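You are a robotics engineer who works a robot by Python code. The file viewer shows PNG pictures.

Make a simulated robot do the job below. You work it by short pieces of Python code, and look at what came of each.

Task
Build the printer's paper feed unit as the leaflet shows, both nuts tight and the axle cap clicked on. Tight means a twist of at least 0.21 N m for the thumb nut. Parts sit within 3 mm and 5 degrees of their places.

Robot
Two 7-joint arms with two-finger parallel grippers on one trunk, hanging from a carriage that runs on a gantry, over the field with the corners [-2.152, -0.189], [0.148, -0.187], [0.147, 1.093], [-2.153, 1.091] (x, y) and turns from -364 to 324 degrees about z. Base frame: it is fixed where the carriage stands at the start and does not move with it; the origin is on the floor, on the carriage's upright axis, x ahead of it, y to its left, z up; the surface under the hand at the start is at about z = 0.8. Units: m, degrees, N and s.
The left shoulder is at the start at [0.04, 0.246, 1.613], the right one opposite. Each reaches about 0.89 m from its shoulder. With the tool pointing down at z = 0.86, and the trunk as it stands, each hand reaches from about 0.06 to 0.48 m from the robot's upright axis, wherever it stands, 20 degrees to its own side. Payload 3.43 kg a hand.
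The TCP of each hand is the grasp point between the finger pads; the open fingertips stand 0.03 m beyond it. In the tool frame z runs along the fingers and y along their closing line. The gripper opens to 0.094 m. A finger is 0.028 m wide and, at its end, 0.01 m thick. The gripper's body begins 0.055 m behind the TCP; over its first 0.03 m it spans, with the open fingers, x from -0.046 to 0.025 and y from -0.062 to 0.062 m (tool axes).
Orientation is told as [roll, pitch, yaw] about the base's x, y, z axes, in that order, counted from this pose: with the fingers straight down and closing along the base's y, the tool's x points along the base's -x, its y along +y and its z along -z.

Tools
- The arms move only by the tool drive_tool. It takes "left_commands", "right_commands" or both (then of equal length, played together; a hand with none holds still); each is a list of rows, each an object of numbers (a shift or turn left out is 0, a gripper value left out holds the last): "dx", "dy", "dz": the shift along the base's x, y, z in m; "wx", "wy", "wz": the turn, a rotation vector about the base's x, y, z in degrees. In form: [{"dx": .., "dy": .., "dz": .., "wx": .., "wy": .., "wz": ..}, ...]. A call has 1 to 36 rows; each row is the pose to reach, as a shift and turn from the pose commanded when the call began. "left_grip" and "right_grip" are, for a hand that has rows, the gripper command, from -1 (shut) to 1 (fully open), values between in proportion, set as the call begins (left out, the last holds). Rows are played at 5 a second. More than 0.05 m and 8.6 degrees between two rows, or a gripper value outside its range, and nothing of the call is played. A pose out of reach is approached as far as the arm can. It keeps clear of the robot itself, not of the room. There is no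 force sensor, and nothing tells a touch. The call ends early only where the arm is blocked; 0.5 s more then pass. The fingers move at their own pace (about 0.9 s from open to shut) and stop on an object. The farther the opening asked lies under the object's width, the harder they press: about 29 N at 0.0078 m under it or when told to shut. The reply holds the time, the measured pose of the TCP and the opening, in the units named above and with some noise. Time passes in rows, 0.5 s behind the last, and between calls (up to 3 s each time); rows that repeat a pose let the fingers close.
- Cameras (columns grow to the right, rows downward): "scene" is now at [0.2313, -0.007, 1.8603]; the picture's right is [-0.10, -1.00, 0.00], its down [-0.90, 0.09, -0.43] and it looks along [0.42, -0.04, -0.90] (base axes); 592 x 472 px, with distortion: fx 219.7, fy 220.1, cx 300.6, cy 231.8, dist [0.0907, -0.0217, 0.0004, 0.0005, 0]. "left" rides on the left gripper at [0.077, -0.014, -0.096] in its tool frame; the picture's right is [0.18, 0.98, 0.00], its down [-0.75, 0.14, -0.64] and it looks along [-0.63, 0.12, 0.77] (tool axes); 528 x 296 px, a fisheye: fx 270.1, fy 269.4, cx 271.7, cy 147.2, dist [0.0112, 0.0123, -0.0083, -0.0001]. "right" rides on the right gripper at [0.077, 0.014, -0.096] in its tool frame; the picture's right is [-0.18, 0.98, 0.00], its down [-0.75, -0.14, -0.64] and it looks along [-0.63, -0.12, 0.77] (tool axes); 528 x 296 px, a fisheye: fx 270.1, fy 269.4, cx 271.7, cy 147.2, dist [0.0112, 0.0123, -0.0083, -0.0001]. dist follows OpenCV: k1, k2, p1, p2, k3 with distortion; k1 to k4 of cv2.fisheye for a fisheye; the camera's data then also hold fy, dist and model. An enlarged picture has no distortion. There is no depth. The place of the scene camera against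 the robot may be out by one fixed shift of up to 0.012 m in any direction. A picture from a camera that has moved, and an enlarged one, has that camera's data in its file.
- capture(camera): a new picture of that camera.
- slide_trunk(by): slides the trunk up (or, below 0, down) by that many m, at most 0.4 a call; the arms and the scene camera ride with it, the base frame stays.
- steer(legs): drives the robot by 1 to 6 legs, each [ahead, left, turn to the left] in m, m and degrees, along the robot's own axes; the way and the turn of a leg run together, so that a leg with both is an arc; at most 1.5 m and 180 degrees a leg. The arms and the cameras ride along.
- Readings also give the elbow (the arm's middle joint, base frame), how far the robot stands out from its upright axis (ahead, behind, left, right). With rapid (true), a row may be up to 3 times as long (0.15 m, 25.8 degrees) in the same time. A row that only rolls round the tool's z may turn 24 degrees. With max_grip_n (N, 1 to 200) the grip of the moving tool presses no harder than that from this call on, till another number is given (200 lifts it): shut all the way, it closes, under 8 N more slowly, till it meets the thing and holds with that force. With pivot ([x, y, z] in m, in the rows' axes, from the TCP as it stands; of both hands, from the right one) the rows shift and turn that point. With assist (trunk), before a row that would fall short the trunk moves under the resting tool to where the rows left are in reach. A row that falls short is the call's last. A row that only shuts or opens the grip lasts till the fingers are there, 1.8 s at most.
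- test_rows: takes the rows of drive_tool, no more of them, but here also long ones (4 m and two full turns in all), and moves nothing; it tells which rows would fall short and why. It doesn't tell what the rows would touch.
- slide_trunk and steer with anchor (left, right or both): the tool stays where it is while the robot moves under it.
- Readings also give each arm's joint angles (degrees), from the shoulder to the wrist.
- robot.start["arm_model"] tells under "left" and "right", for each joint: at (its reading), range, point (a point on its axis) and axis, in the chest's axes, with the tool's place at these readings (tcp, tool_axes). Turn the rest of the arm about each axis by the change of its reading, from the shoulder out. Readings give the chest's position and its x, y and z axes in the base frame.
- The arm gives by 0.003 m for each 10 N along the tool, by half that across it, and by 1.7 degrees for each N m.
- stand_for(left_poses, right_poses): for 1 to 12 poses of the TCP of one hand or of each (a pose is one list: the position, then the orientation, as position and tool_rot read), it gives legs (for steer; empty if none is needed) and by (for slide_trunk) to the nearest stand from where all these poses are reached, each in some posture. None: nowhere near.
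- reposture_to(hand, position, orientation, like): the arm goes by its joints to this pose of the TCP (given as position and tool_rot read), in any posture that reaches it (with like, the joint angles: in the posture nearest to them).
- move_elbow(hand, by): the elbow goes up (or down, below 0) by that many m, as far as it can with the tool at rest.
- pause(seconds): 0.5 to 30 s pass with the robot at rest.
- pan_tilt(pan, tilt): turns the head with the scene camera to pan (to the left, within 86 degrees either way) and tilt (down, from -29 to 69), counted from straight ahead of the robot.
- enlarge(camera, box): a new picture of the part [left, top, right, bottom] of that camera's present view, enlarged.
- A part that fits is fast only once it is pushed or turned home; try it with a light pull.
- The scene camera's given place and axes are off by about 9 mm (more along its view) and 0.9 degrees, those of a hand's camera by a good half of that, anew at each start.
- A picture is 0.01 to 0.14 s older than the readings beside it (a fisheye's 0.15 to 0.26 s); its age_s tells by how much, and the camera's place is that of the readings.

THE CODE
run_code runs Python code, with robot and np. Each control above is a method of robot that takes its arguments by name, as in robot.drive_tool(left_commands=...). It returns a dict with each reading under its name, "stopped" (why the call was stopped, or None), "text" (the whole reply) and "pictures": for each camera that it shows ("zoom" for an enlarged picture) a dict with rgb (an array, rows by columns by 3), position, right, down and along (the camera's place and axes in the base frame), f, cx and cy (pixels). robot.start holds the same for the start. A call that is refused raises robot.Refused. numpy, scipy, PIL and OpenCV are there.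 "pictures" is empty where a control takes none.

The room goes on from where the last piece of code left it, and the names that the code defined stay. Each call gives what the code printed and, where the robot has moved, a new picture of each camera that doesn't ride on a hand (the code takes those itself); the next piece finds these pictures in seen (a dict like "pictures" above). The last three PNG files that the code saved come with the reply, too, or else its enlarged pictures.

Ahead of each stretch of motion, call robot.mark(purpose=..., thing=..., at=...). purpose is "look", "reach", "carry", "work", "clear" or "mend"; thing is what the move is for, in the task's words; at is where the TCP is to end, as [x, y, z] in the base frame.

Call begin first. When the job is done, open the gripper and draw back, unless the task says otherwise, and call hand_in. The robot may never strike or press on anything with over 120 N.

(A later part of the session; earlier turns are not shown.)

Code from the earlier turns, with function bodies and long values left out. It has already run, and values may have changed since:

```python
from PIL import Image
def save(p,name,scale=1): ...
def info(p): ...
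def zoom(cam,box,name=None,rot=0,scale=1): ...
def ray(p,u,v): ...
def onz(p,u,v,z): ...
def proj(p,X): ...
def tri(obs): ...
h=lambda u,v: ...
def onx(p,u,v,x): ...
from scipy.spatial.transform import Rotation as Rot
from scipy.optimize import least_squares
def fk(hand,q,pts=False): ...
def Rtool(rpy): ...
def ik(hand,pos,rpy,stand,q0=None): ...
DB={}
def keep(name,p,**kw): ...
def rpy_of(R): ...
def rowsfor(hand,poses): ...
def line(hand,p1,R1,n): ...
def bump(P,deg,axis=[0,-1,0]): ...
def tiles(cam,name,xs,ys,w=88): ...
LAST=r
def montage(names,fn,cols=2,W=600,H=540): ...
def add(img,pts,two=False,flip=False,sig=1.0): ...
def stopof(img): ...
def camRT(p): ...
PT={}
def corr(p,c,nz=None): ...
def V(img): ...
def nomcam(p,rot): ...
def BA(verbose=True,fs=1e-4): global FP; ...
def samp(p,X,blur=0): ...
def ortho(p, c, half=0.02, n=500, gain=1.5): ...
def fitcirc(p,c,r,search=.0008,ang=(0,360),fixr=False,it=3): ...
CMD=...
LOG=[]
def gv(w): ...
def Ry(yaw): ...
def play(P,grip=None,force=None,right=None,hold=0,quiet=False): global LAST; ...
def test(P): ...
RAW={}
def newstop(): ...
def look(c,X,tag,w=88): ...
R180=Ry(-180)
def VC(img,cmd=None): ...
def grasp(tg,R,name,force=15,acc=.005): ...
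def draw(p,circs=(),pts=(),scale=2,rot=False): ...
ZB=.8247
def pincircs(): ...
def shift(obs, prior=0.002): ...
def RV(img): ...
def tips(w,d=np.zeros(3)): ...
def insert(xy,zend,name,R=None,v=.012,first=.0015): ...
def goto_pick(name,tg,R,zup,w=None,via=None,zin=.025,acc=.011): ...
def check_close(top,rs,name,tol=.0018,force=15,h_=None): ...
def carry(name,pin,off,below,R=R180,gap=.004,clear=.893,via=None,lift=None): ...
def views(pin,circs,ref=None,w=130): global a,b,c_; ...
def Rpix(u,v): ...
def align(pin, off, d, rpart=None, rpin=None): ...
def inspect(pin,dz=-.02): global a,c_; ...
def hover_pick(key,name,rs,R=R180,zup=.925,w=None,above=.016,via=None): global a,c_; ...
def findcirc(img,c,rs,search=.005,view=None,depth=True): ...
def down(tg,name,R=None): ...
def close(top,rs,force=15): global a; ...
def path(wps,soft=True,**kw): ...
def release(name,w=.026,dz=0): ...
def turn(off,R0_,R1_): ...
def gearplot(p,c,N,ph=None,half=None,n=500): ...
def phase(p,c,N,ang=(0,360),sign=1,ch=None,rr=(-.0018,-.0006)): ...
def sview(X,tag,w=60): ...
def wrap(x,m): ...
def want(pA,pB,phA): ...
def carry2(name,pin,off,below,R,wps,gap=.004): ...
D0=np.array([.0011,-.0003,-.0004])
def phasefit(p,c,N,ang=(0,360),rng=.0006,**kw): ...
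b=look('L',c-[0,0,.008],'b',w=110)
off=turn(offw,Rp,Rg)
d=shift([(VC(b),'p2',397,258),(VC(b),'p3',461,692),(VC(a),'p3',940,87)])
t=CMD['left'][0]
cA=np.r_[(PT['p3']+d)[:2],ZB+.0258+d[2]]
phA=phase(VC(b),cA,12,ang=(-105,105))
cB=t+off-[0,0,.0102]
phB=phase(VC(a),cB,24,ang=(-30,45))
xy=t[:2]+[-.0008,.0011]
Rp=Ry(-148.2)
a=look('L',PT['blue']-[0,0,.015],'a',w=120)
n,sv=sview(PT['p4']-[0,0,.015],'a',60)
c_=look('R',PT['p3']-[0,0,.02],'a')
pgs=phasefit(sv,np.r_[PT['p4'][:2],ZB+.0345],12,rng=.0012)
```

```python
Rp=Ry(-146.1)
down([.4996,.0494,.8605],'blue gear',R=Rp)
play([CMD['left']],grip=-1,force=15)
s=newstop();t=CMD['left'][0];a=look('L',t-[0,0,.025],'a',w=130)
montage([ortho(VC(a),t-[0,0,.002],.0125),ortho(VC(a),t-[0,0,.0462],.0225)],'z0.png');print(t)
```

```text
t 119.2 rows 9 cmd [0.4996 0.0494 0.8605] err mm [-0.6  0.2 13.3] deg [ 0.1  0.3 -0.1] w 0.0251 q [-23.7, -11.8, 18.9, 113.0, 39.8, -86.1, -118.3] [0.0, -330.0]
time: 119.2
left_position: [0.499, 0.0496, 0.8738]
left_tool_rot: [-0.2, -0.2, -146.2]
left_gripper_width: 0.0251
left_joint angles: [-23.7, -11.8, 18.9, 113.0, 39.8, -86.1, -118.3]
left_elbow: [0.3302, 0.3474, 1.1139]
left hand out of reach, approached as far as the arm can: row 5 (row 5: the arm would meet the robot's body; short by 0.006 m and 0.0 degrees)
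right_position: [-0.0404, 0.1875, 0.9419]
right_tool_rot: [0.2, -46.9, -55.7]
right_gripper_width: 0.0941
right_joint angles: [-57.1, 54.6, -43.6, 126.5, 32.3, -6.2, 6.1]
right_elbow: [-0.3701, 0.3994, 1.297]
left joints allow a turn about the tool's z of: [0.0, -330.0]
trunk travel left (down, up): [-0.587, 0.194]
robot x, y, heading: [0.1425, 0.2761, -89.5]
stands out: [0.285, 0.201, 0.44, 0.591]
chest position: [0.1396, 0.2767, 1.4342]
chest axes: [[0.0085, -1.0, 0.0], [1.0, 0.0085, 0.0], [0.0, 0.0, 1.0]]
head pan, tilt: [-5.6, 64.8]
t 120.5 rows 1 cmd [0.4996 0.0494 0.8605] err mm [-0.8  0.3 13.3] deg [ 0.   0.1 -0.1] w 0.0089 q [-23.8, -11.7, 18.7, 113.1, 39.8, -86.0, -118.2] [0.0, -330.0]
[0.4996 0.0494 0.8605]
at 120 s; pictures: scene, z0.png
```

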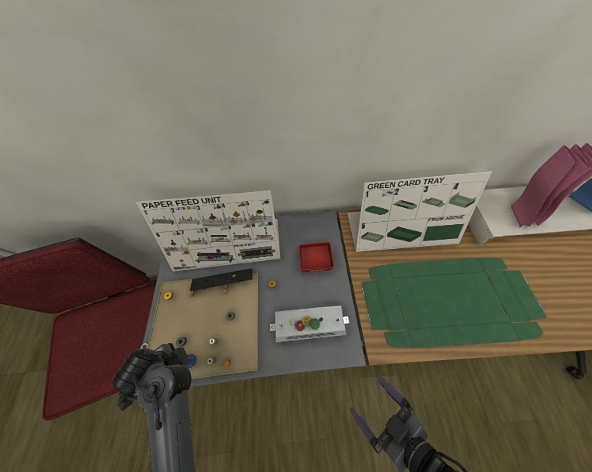

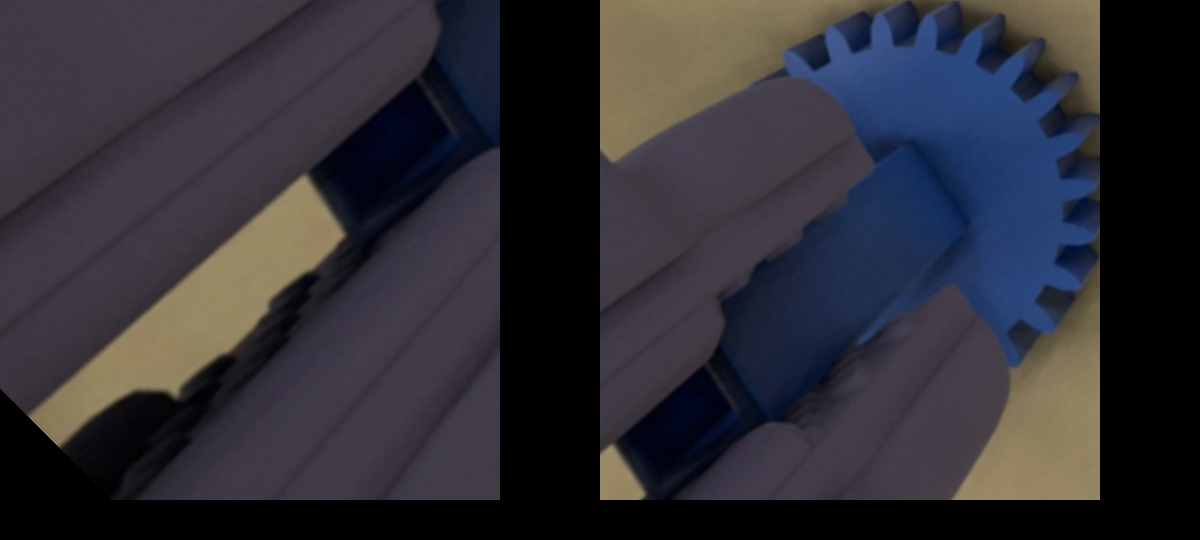

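```python
CMD['left']=(np.array([.4987,.0494,.8733]),Rp);DB[a]['cmd']=CMD['left'];t=CMD['left'][0]
_play=play
def play(P,check=True,**kw):
    if check and len(P)>1:
        tt=test(P)
        if 'every row' not in tt: print(tt);raise RuntimeError('reach')
    r=_play(P,**kw)
    if 'out of reach' in r['text']: raise RuntimeError('short')
    return r
zt=.8584-.0005
montage([ortho(VC(a),[*t[:2],zt],.0125,gain=3),gearplot(VC(a),[*t[:2],zt-.0442],24,6.4)],'z0.png')
Rg=Ry(-174.35);X=PT['p5']+D0;tg=np.r_[X[:2],X[2]+.0673+.004]
P=path([([t[0],t[1],.93],Rp),([.40,.025,.96],Ry(-160)),([.16,-.02,.99],Rg),(tg+[0,0,.008],Rg),(tg,Rg)],acc=.008,rad=.02);print(test(P))
```

```text
every row is in reach
at 120 s; pictures: scene, z0.png
```

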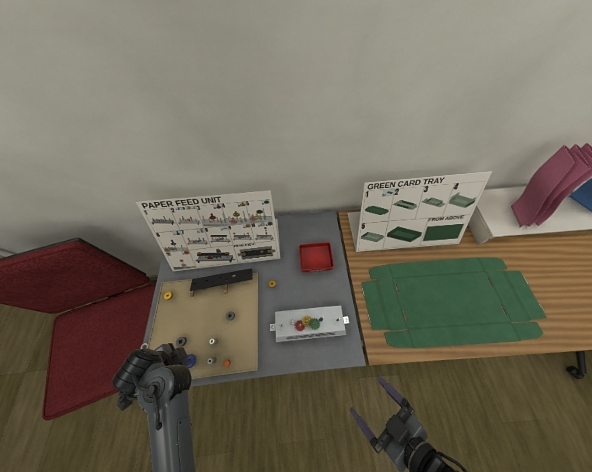

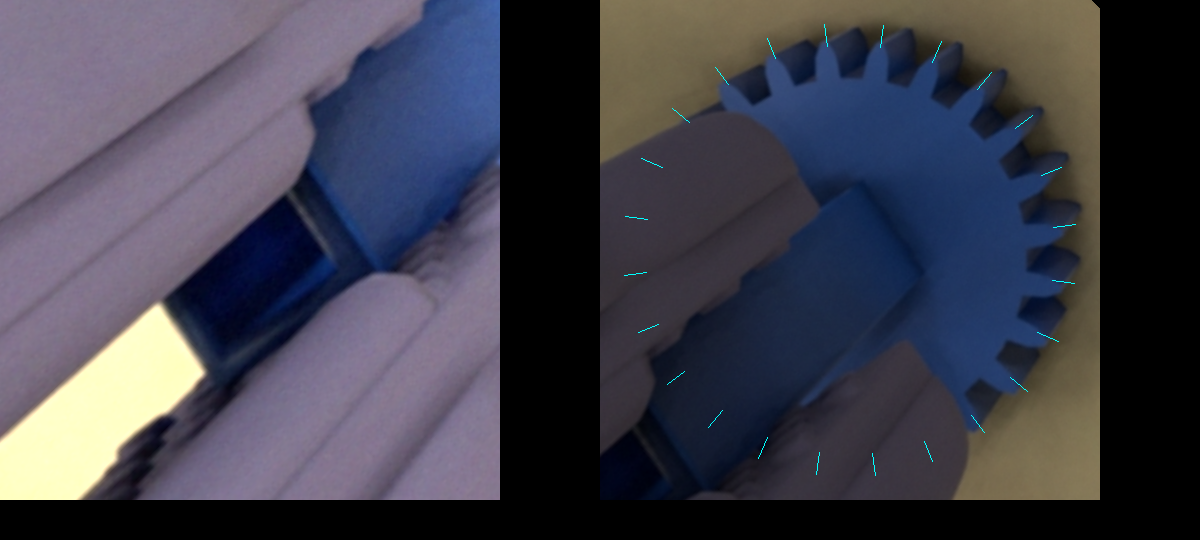

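```python
off=turn(np.array([-.0003,-.0004,zt-t[2]]),Rp,Rg)
robot.mark(purpose='carry',thing='blue gear',at=tg.tolist());play(P,hold=1)
views('p5',[(off-[0,0,.052],.0195),(off-[0,0,.0442],.0195)],ref=PT['p4']+[0.005,0,-.01])
```

```text
t 124.5 rows 20 cmd [ 0.0589 -0.0289  0.9831] err mm [-1.1 -1.5  2.5] deg [ 0.1  0.1 -0.2] w 0.0088 q [8.4, -2.5, -58.5, 99.8, 20.4, -107.3, -46.1] [120.0, 0.0]
at 125 s; pictures: scene, z0.png, z1.png, z2.png
```

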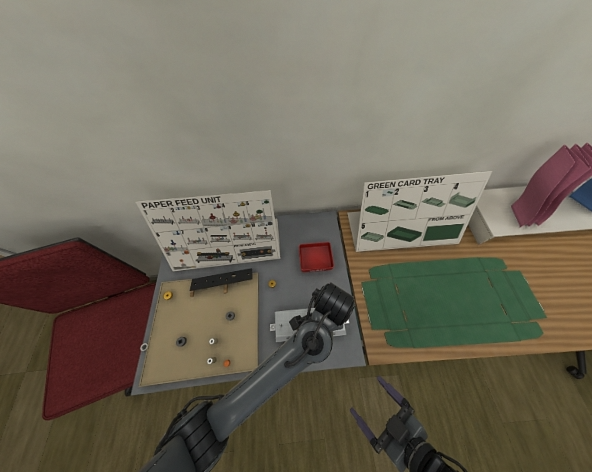

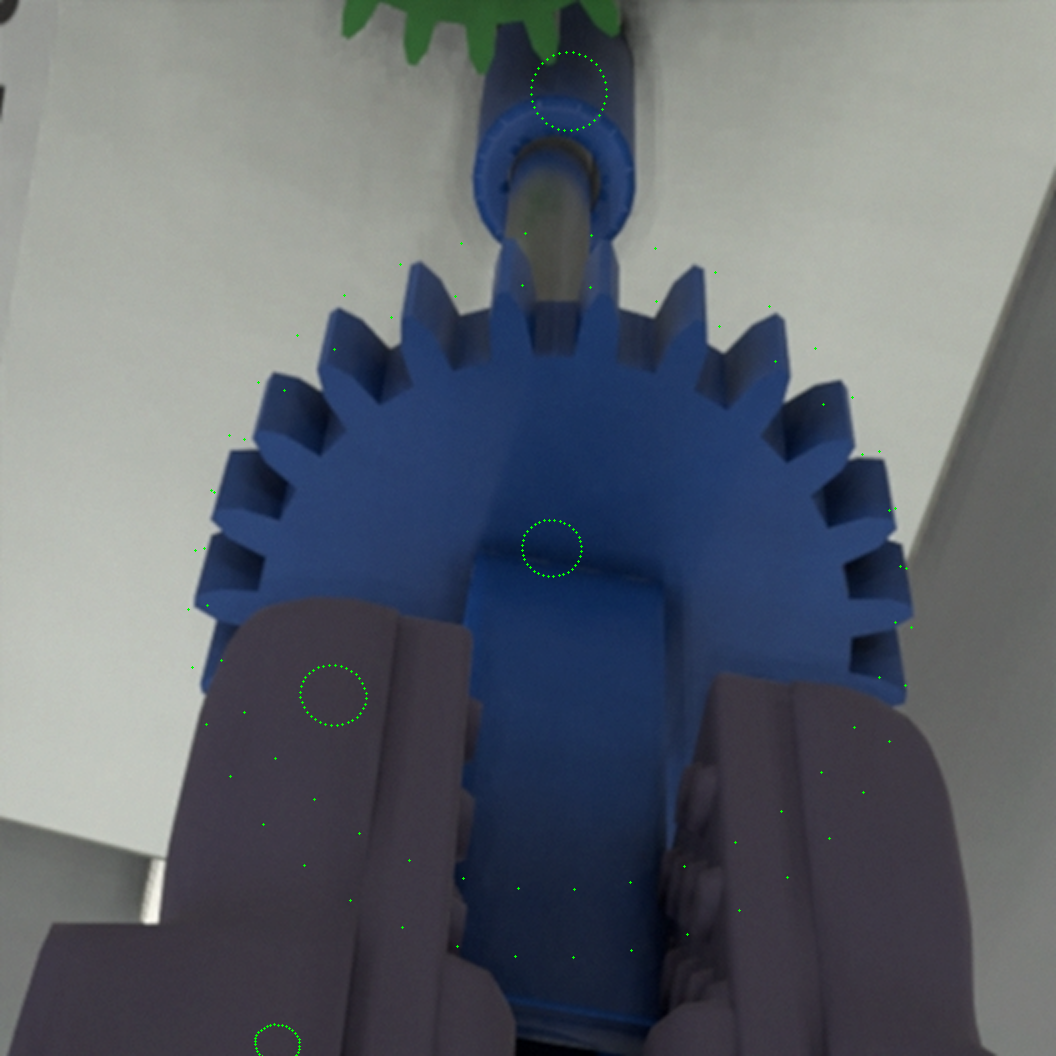

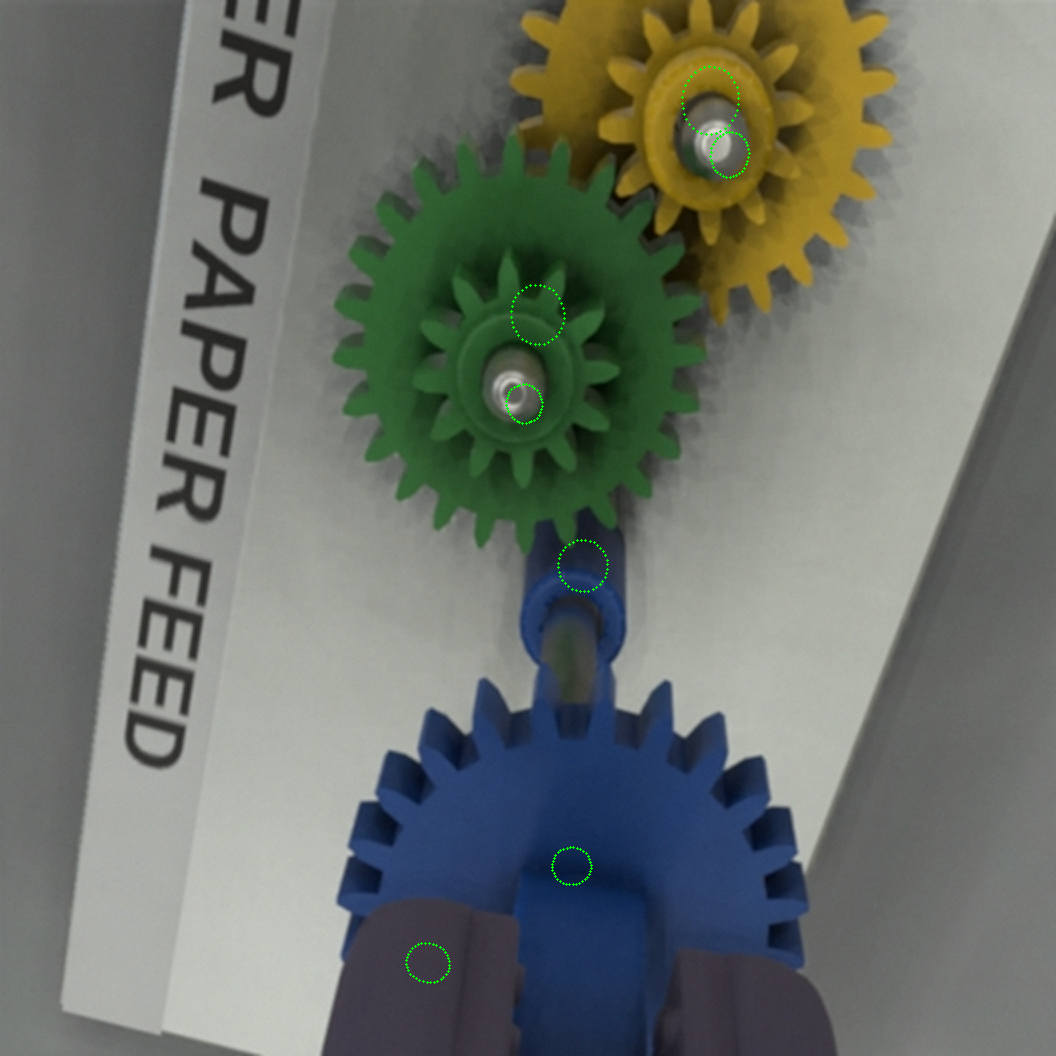

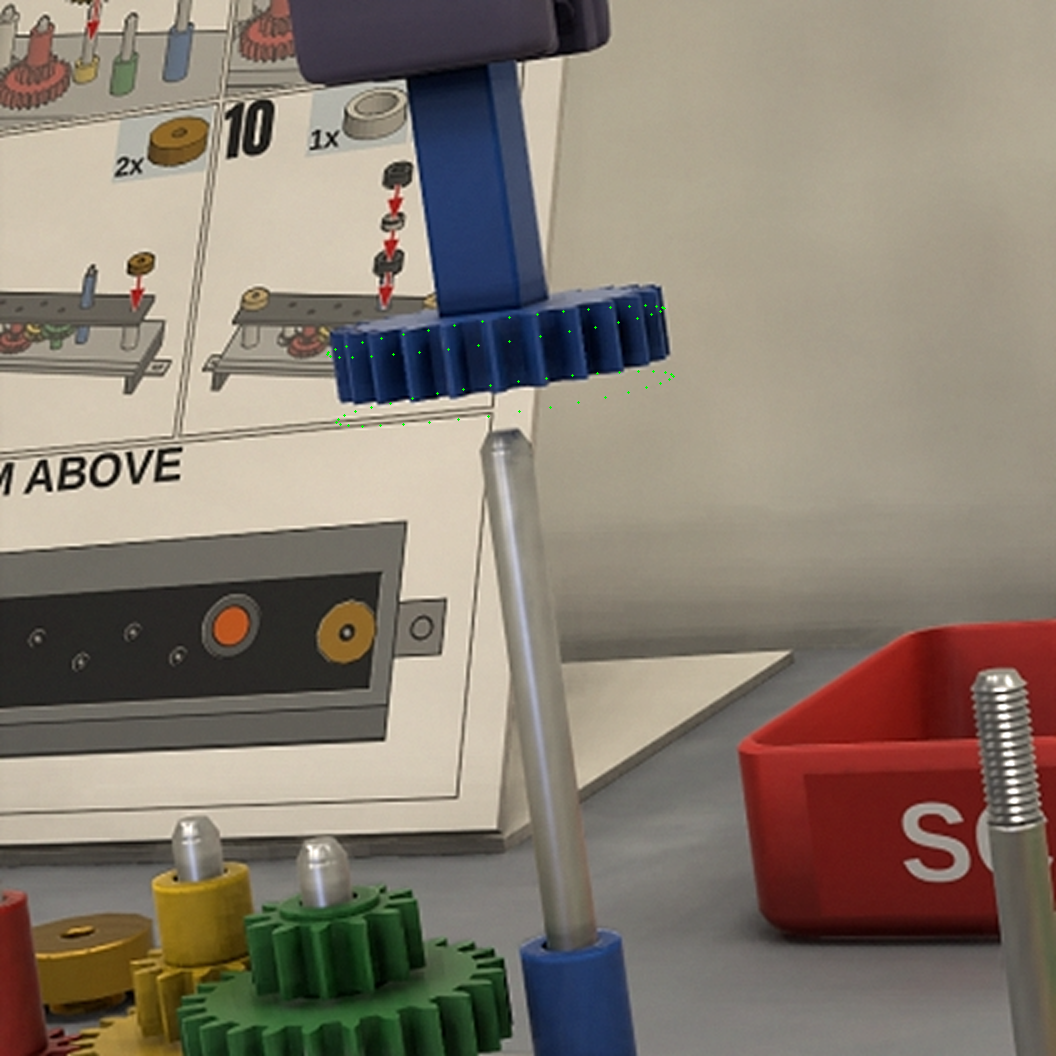

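```python
off=off+[0,-.00015,0]
d=shift([(VC(b),'p3',716,145),(VC(b),'p4',514,395),(VC(a),np.r_[PT['p5'][:2],ZB+.027],552,180)])
xy=align('p5',off,d,(504,380),(506,432))
t=CMD['left'][0]
cA=np.r_[(PT['p4']+d)[:2],ZB+.0345+d[2]];phA=phasefit(VC(b),cA,12,rng=.0004);cB=t+off-[0,0,.0442];phB=phase(VC(a),cB,24,ang=(-75,90));print(phA,phB,want('p4','p5',phA[0]))
montage([gearplot(VC(b),phA[2],12,phA[0]),gearplot(VC(a),cB,24,phB[0])],'z0.png')
```

```text
shift mm [ 1.12  0.77 -3.73] res [ 0.3  0.1  0.3 -1.5 -0.5  1.2]
left view: move [0.48 1.43]
side view: lateral 0.58 (left view says 1.05 ) gap 5.98 pin seen off [-0.17 -0.08 -0.08] bottom below TCP 68.6
both: move [-0.04  1.43]
(19.385098892622025, 0.6586184025313312, array([ 0.0833, -0.0151,  0.8555])) (8.052577058866298, 0.4172984874799073) 8.138674319371717
at 125 s; pictures: z0.png
```

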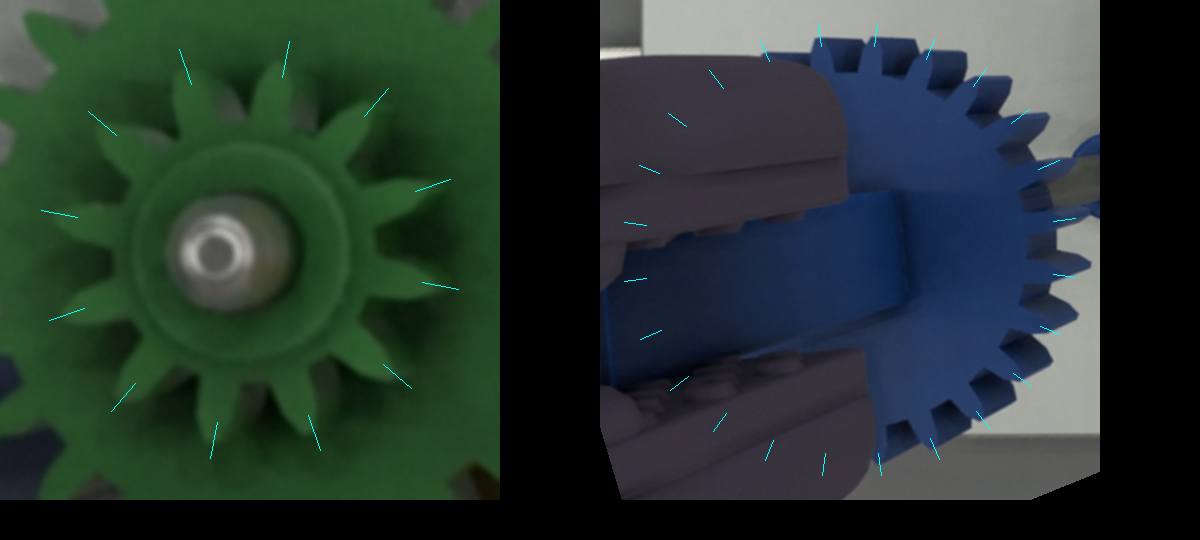

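```python
xy=t[:2]+[.0001,.0013]
insert(xy,.9175,'blue gear',v=.011)
inspect('p5',-.045)
```

```text
t 127.1 rows 12 cmd [ 0.059  -0.0276  0.9175] err mm [ 0.9 -0.8  1. ] deg [ 0.1  0.1 -0.1] w 0.0088 q [4.7, -3.3, -56.2, 91.1, 19.3, -96.7, -47.8] [160.0, -130.0]
at 127 s; pictures: scene, z0.png
```

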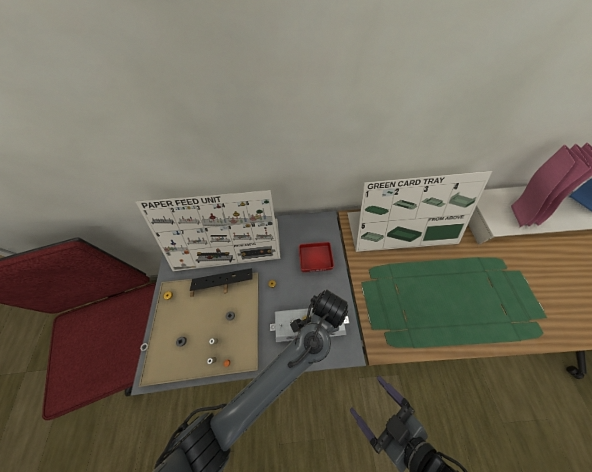

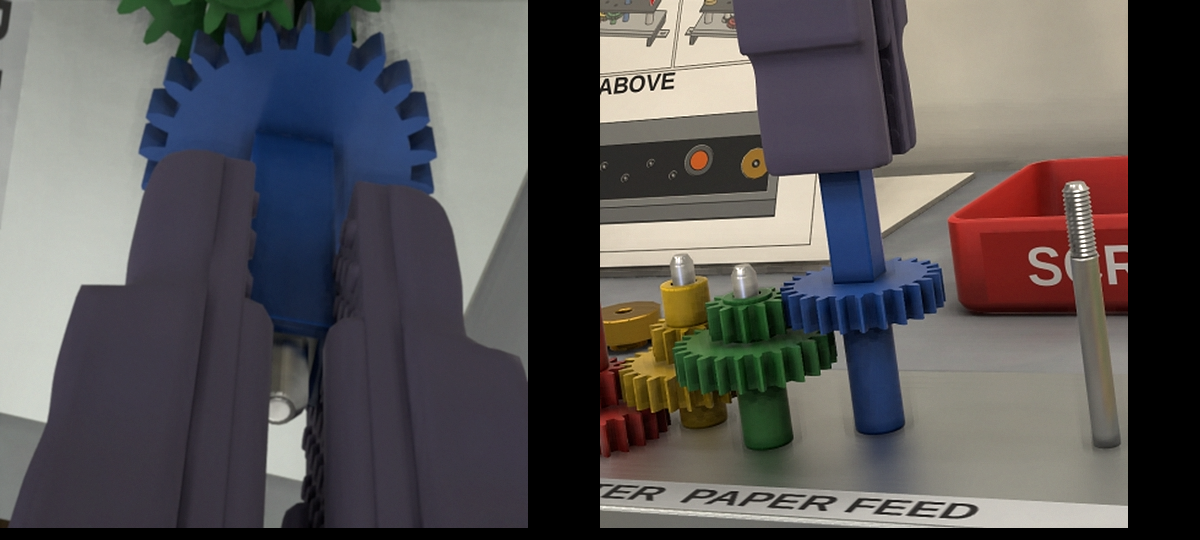

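```python
release('blue gear',w=.026,dz=.0005)
c=hover_pick('so2','post sleeve',[.0036,.0077],zup=.955,w=.029,via=[([.30,-.01,.945],R180)])
print(test(path([(np.r_[c[:2],.8575],R180)],v=.015)))
```

```text
t 131.8 rows 17 cmd [0.4236 0.0014 0.8897] err mm [ 1.7 -0.7 -0.3] deg [-0.2 -0.  -0. ] w 0.0283 q [-25.2, -1.1, 1.9, 115.0, 21.1, -89.5, -113.7] [120.0, -330.0]
  circ [0.4239 0.0021 0.8437] D 7.15 q 0.44
  circ [0.424  0.0025 0.8437] D 15.07 q 0.67
  by size [0.4226 0.0022 0.841 ]
moved mm [0.4 1.  0. ]
every row is in reach
at 132 s; pictures: scene, z0.png
```

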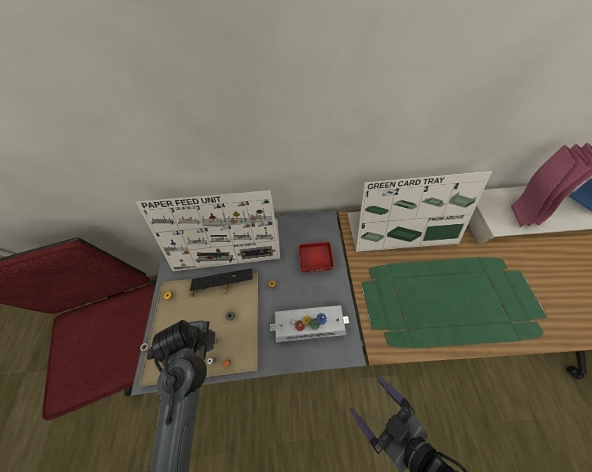

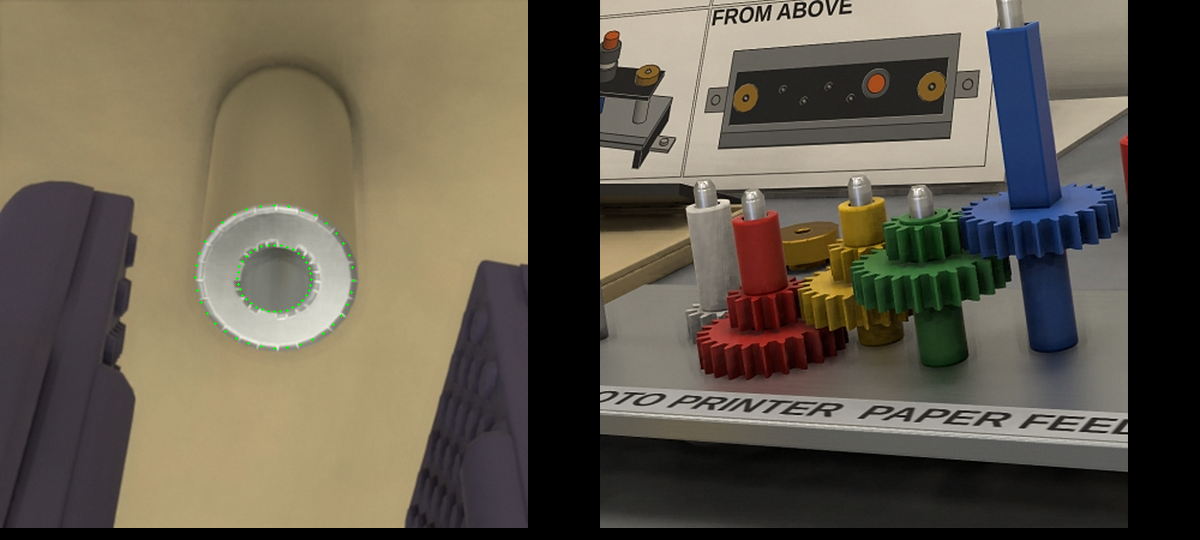

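```python
down([.4235,.0023,.8572],'post sleeve')
off=close(.8432,[.0036,.0076])
D0=np.array([.0008,.0005,-.0008])
if LAST['left_gripper_width']>.012:
    t=CMD['left'][0]
    carry2('post sleeve','s2',off,-off[2]+.037,R180,[([t[0],t[1],.91],R180),([.27,.018,.948],R180),([.035,.018,.948],R180)])
    views('s2',[(off,.0076),(off-[0,0,.037],.008)],ref=PT['p5']+[-0.012,0,-.035],w=150)
```

```text
t 133.5 rows 8 cmd [0.4235 0.0023 0.8572] err mm [ 2.3 -0.6  1.9] deg [-0.2 -0.  -0. ] w 0.0283 q [-24.5, -4.0, 4.1, 109.5, 19.4, -84.3, -115.2] [190.0, -110.0]
t 134.7 rows 1 cmd [0.4235 0.0023 0.8572] err mm [ 2.3 -0.6  1.8] deg [-0.2 -0.  -0. ] w 0.0149 q [-24.5, -4.0, 4.1, 109.5, 19.4, -84.3, -115.2] [190.0, -110.0]
  circ [0.4237 0.002  0.8432] D 7.69 q 0.42
  circ [0.4237 0.0025 0.8432] D 15.25 q 0.43
  by size [0.4252 0.0025 0.8454]
held [  0.22   0.01 -14.  ]
STOPPED time: 141.0
left_position: [0.0224, -0.0058, 0.9448]
left_tool_rot: [-0.2, 0.5, -179.6]
left_gripper_width: 0.0148
left_joint angles: [19.4, -9.2, -80.1, 81.1, 77.3, -108.2, -87.3]
left_elbow: [0.3038, 0.1251, 1.1255]
right_position: [-0.0404, 0.1872, 0.942]
right_tool_rot: [0.2, -46.9, -55.7]
right_gripper_width: 0.0941
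right_joint angles: [-57.2, 54.7, -43.6, 126.7, 32.4, -6.3, 6.0]
right_elbow: [-0.3725, 0.4006, 1.3003]
left joints allow a turn about the tool's z of: [150.0, -10.0]
trunk travel left (down, up): [-0.586, 0.195]
robot x, y, heading: [0.1424, 0.2761, -89.5]
stands out: [0.331, 0.201, 0.312, 0.591]
chest position: [0.1397, 0.2772, 1.4333]
chest axes: [[0.0085, -1.0, 0.0001], [1.0, 0.0085, -0.0001], [0.0001, 0.0001, 1.0]]
head pan, tilt: [-5.6, 64.8]
stopped in row 17 (right hand): the arm was blocked; the commanded pose is now the measured one
Traceback (most recent call last):
  File "code70", line 6, in <module>
    carry2('post sleeve','s2',off,-off[2]+.037,R180,[([t[0],t[1],.91],R180),([.27,.018,.948],R180),([.035,.018,.948],R180)])
    ~~~~~~^^^^^^^^^^^^^^^^^^^^^^^^^^^^^^^^^^^^^^^^^^^^^^^^^^^^^^^^^^^^^^^^^^^^^^^^^^^^^^^^^^^^^^^^^^^^^^^^^^^^^^^^^^^^^^^^^^
  File "code55", line 9, in carry2
    robot.mark(purpose='carry',thing=name,at=tg.tolist());play(P,hold=1)
                                                          ~~~~^^^^^^^^^^
  File "code65", line 7, in play
    r=_play(P,**kw)
  File "code25", line 29, in play
    if r['stopped']: print('STOPPED',r['text']);CMD['left']=(pos,Rm);raise RuntimeError('stopped')
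                                                                     ^^^^^^^^^^^^^^^^^^^^^^^^^^^^^
RuntimeError: stopped
at 141 s; pictures: scene, z0.png
```

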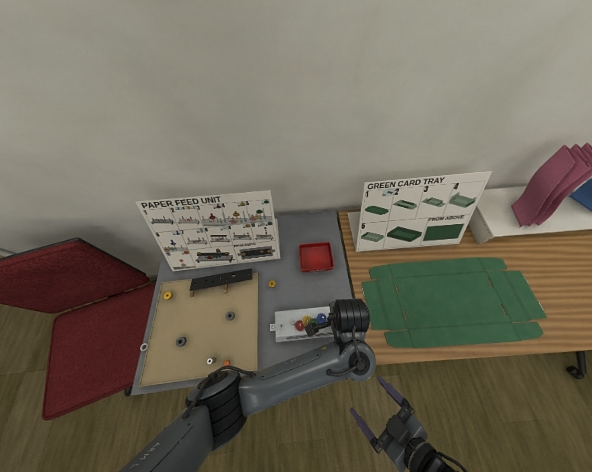

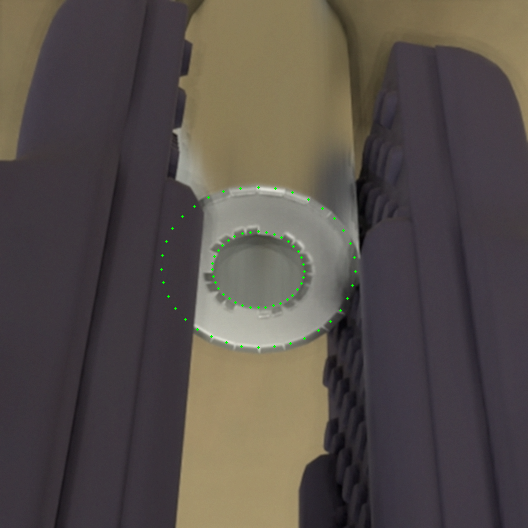

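```python
s=newstop();save(RAW['L'],'left.png',2);c_=look('R',PT['p5']-[0,0,.02],'a',w=150);Image.fromarray(draw(RV(c_),rot=True)).save('z0.png');zoom('scene',[170,280,430,460],'z1.png',scale=2)
print(CMD['left'][0],rpy_of(CMD['left'][1]))
```

```text
[ 0.0224 -0.0058  0.9448] [  -0.2    0.5 -179.6]
at 141 s; pictures: left.png, z0.png, z1.png
```

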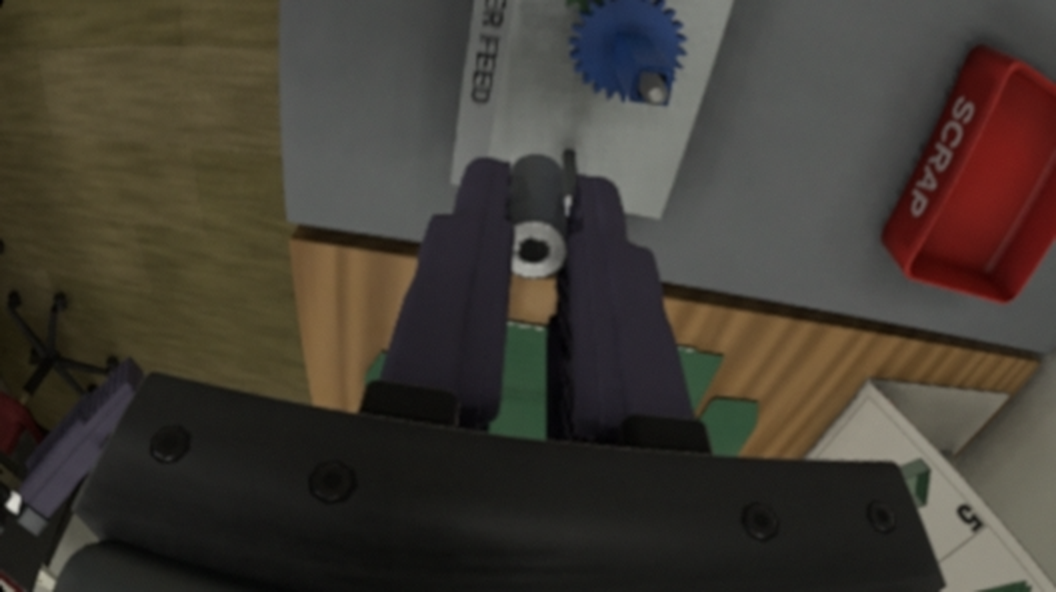

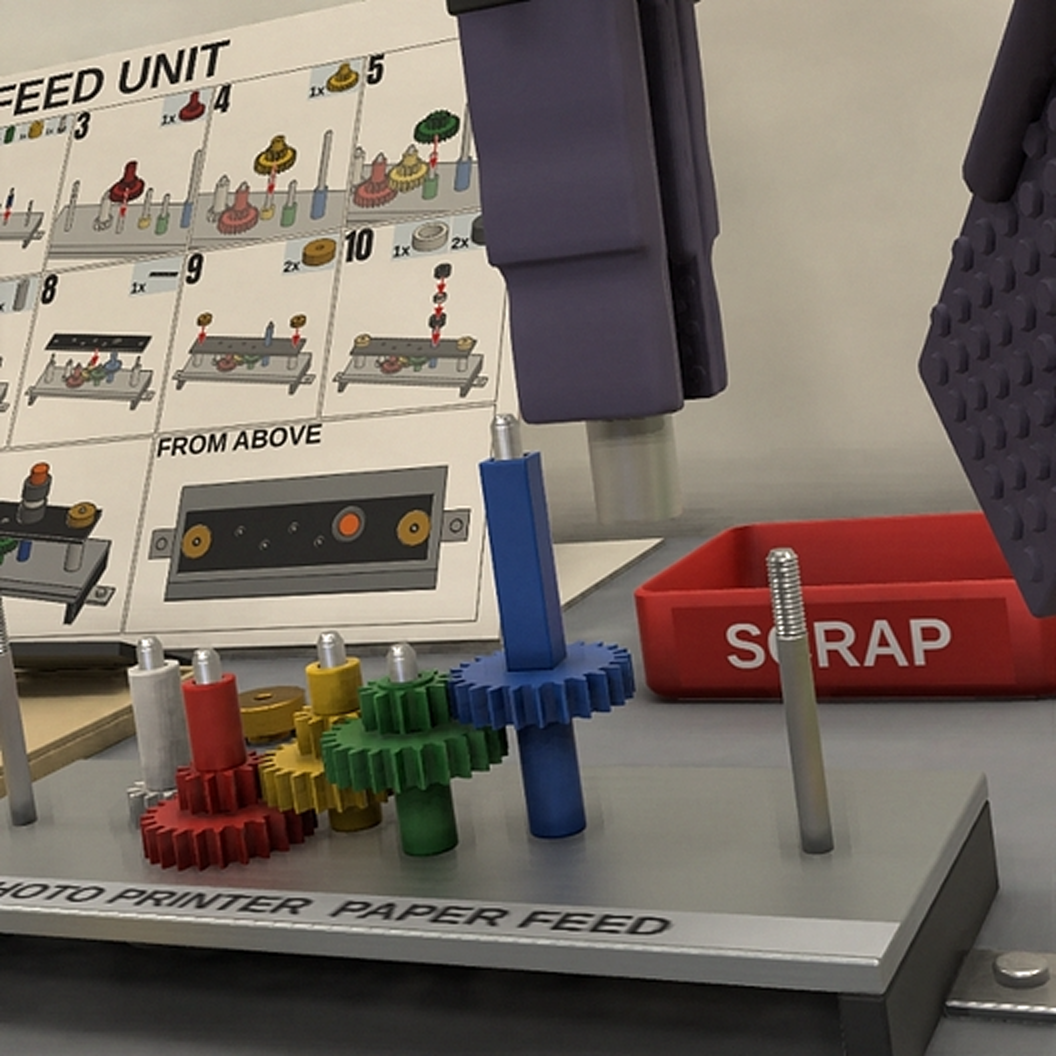

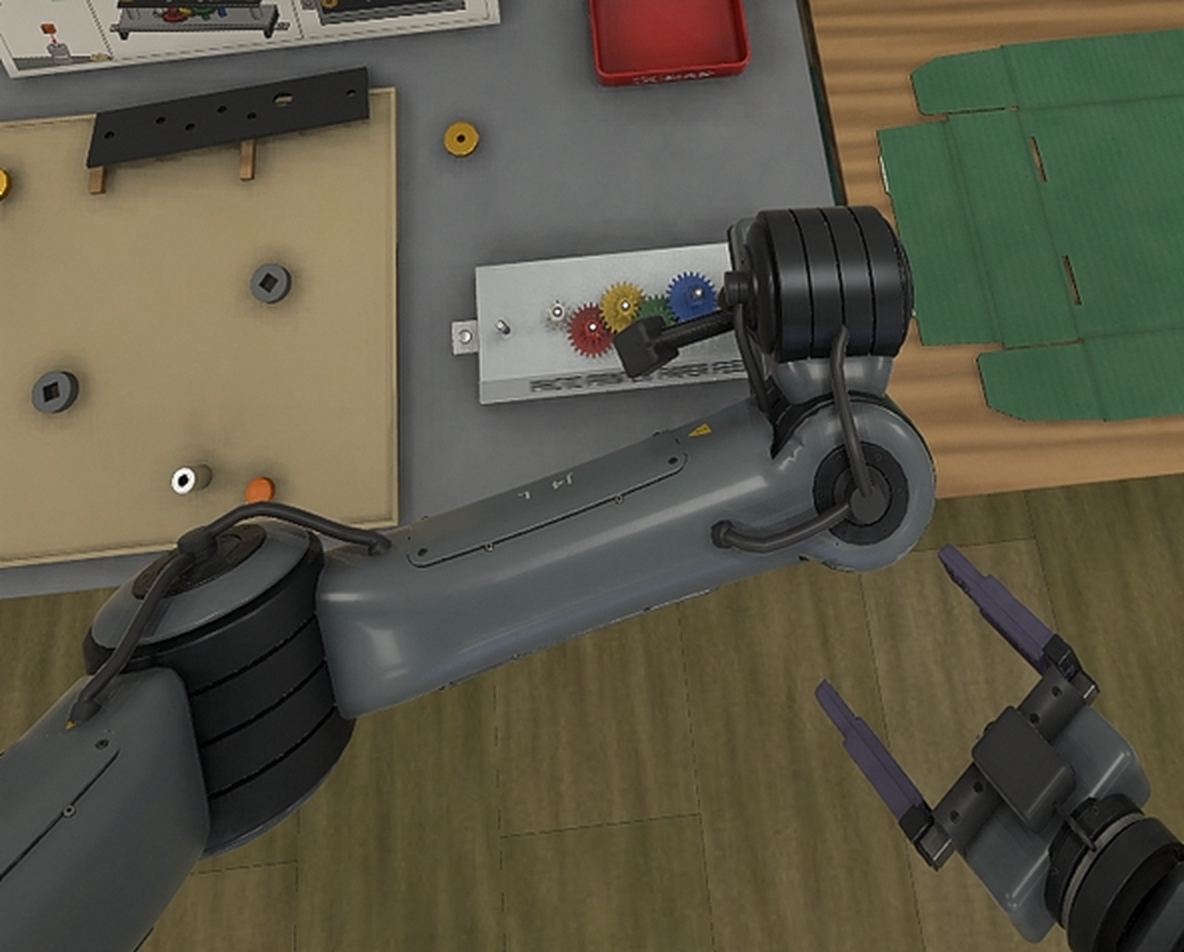

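```python
ST=(.1397,.277,-89.5,1.4335)
def ik5(pos,R,j5,q0,hand='left'):
    x,y,hd,cz=ST;Rb=Rot.from_euler('z',hd,degrees=True).as_matrix();p=Rb.T@(np.array(pos)-[x,y,cz]);Rt=Rb.T@R
    def f(q):
        T,Rr=fk(hand,q);return np.r_[(T-p)*1000,np.degrees(Rot.from_matrix(Rr@Rt.T).as_rotvec())*5,q[4]-j5]
    s=least_squares(f,q0);T,Rr,pts=fk(hand,s.x,True);return s.x,Rb@pts[3]+[x,y,cz],np.linalg.norm(s.fun)
q=np.array(LAST['left_joint angles'])
for j5 in [77,65,50,35,20,5,-10,-25,-40]:
    q,el,e=ik5(CMD['left'][0],R180,j5,q);print(j5,q.round(0),el,round(e,2))
for L in LOG[-8:]: print(L[0][0],L[3])
```

```text
77 [  19.   -9.  -80.   82.   77. -107.  -88.] [0.3039 0.1276 1.1228] 0.0
65 [  15.   -8.  -76.   85.   65. -104.  -79.] [0.3113 0.1428 1.1159] 0.0
50 [  12.   -7.  -71.   88.   50. -102.  -69.] [0.319  0.1586 1.1099] 0.0
35 [   9.   -6.  -67.   90.   35. -101.  -58.] [0.324  0.1721 1.1058] 0.0
20 [   7.   -6.  -62.   92.   20. -100.  -48.] [0.3255 0.1836 1.1034] 0.0
5 [   5.   -6.  -58.   92.    5. -100.  -37.] [0.3235 0.1931 1.1023] 0.0
-10 [   3.   -7.  -53.   92.  -10. -100.  -27.] [0.3178 0.2003 1.1025] 0.0
-25 [   2.   -9.  -49.   91.  -25. -101.  -17.] [0.3086 0.205  1.104 ] 0.0
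-40 [   2.  -12.  -44.   89.  -40. -101.   -6.] [0.2963 0.2071 1.107 ] 0.0
[0.4996 0.0494 0.8605] [-23.7, -11.8, 18.9, 113.0, 39.8, -86.1, -118.3]
[0.4996 0.0494 0.8605] [-23.8, -11.7, 18.7, 113.1, 39.8, -86.0, -118.2]
[ 0.0589 -0.0289  0.9831] [8.4, -2.5, -58.5, 99.8, 20.4, -107.3, -46.1]
[ 0.059  -0.0276  0.9175] [4.7, -3.3, -56.2, 91.1, 19.3, -96.7, -47.8]
[ 0.059  -0.0276  0.917 ] [4.6, -3.3, -56.2, 90.9, 19.3, -96.5, -47.9]
[0.4236 0.0014 0.8897] [-25.2, -1.1, 1.9, 115.0, 21.1, -89.5, -113.7]
[0.4235 0.0023 0.8572] [-24.5, -4.0, 4.1, 109.5, 19.4, -84.3, -115.2]
[0.4235 0.0023 0.8572] [-24.5, -4.0, 4.1, 109.5, 19.4, -84.3, -115.2]
at 141 s; pictures: none, as the robot has not moved
```

```python
robot.mark(purpose='mend',thing='post sleeve',at=CMD['left'][0].tolist())
r=robot.move_elbow(hand='left',by=-.019);print(r['text']);LAST=r
```

```text
time: 142.3
left_position: [0.0206, -0.0058, 0.9455]
left_tool_rot: [-0.5, 0.3, -179.8]
left_gripper_width: 0.0148
left_joint angles: [11.7, -6.7, -70.2, 88.2, 45.8, -102.6, -65.3]
left_elbow: [0.3179, 0.1605, 1.1071]
right_position: [-0.0402, 0.1875, 0.9419]
right_tool_rot: [0.2, -46.9, -55.7]
right_gripper_width: 0.0941
right_joint angles: [-57.2, 54.7, -43.6, 126.7, 32.4, -6.3, 6.0]
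right_elbow: [-0.3725, 0.4006, 1.3003]
trunk travel left (down, up): [-0.586, 0.195]
robot x, y, heading: [0.1425, 0.2761, -89.5]
stands out: [0.334, 0.201, 0.31, 0.591]
chest position: [0.1398, 0.2773, 1.4332]
chest axes: [[0.0085, -1.0, -0.0001], [1.0, 0.0085, 0.0001], [-0.0001, -0.0001, 1.0]]
head pan, tilt: [-5.6, 64.8]
at 142 s; pictures: scene
```

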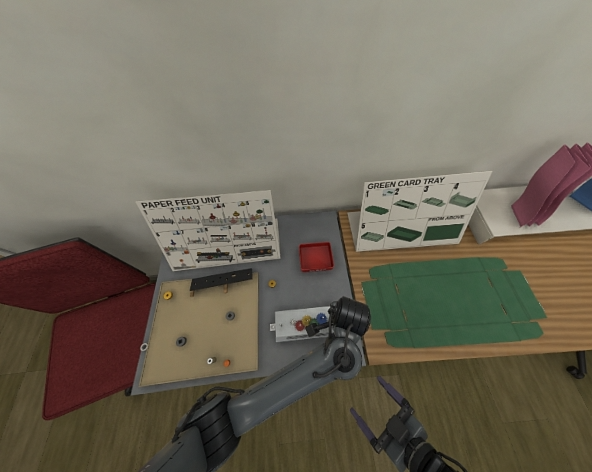

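```python
CMD['left']=(np.array([.0212,-.0058,.9452]),Rtool([-.4,.35,-179.75]))
D0=np.array([0,0,0.])
X=PT['s2'];tg=np.array([X[0]-off[0],X[1]-off[1],X[2]+.051+.004])
robot.mark(purpose='carry',thing='post sleeve',at=tg.tolist())
play(path([(tg+[0,0,.006],R180),(tg,R180)],v=.012,acc=.003,rad=.005),hold=1)
views('s2',[(off,.0076),(off-[0,0,.037],.008)],ref=PT['p5']+[-0.012,0,-.035],w=150)
```

```text
left hand would fall short: row 4, 5, 6, 7, 8 (row 4: the arm would meet the robot's body; short by 0.012 m and 0.0 degrees; another posture of the arm reaches the last pose; with assist the robot looks for a place from which the rows are in reach)
Traceback (most recent call last):
  File "code74", line 5, in <module>
    play(path([(tg+[0,0,.006],R180),(tg,R180)],v=.012,acc=.003,rad=.005),hold=1)
    ~~~~^^^^^^^^^^^^^^^^^^^^^^^^^^^^^^^^^^^^^^^^^^^^^^^^^^^^^^^^^^^^^^^^^^^^^^^^
  File "code65", line 6, in play
    if 'every row' not in tt: print(tt);raise RuntimeError('reach')
                                        ^^^^^^^^^^^^^^^^^^^^^^^^^^^
RuntimeError: reach
at 142 s; pictures: scene
```

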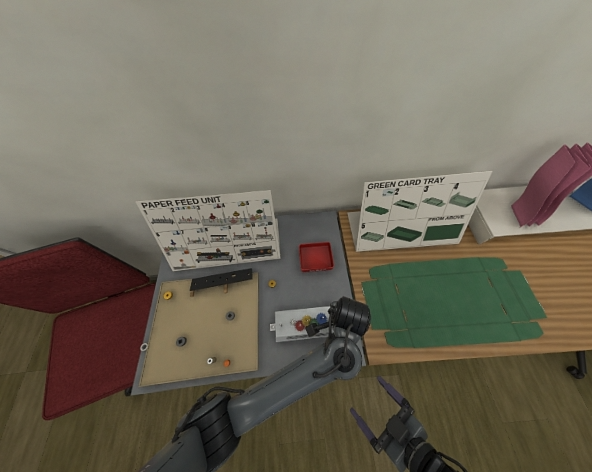

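```python
robot.mark(purpose='carry',thing='post sleeve',at=CMD['left'][0].tolist())
r=robot.steer(legs=[[0,-.09,0]],anchor='both');print(r['text']);LAST=r
```

```text
time: 144.7
left_position: [0.0205, -0.0057, 0.9459]
left_tool_rot: [-0.5, 0.3, -179.8]
left_gripper_width: 0.0148
left_joint angles: [8.2, 6.7, -66.5, 103.0, 45.2, -104.8, -68.3]
left_elbow: [0.3094, 0.1768, 1.102]
right_position: [-0.04, 0.1872, 0.9424]
right_tool_rot: [0.2, -46.9, -55.7]
right_gripper_width: 0.0941
right_joint angles: [-52.6, 38.7, -50.2, 125.2, 32.1, -12.1, -8.2]
right_elbow: [-0.3915, 0.441, 1.2481]
trunk travel left (down, up): [-0.586, 0.195]
robot x, y, heading: [0.0517, 0.2799, -89.5]
stands out: [0.333, 0.25, 0.326, 0.52]
chest position: [0.0488, 0.2752, 1.4336]
chest axes: [[0.0085, -1.0, -0.0001], [1.0, 0.0085, -0.0002], [0.0002, -0.0001, 1.0]]
head pan, tilt: [-5.6, 64.8]
at 145 s; pictures: scene
```

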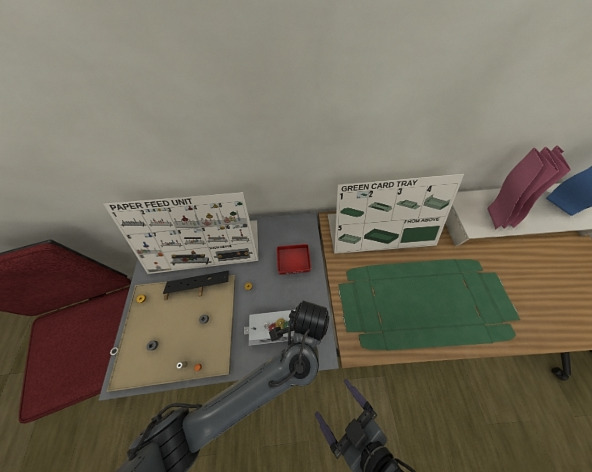

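```python
ST=(.049,.2765,-89.5,1.4335)
CMD['left']=(np.array([.0206,-.0058,.9455]),Rtool([-.45,.3,-179.8]))
robot.mark(purpose='carry',thing='post sleeve',at=tg.tolist())
play(path([(tg+[0,0,.006],R180),(tg,R180)],v=.012,acc=.003,rad=.005),hold=1)
views('s2',[(off,.0076),(off-[0,0,.037],.008)],ref=PT['p5']+[-0.012,0,-.035],w=150)
```

```text
t 146.5 rows 9 cmd [ 0.0008 -0.0226  0.9378] err mm [-0.5  0.1  0.9] deg [ 0.1 -0.4  0.3] w 0.0148 q [8.7, 2.4, -64.7, 97.3, 44.0, -102.6, -69.3] [160.0, -30.0]
at 147 s; pictures: scene, z0.png, z1.png, z2.png
```

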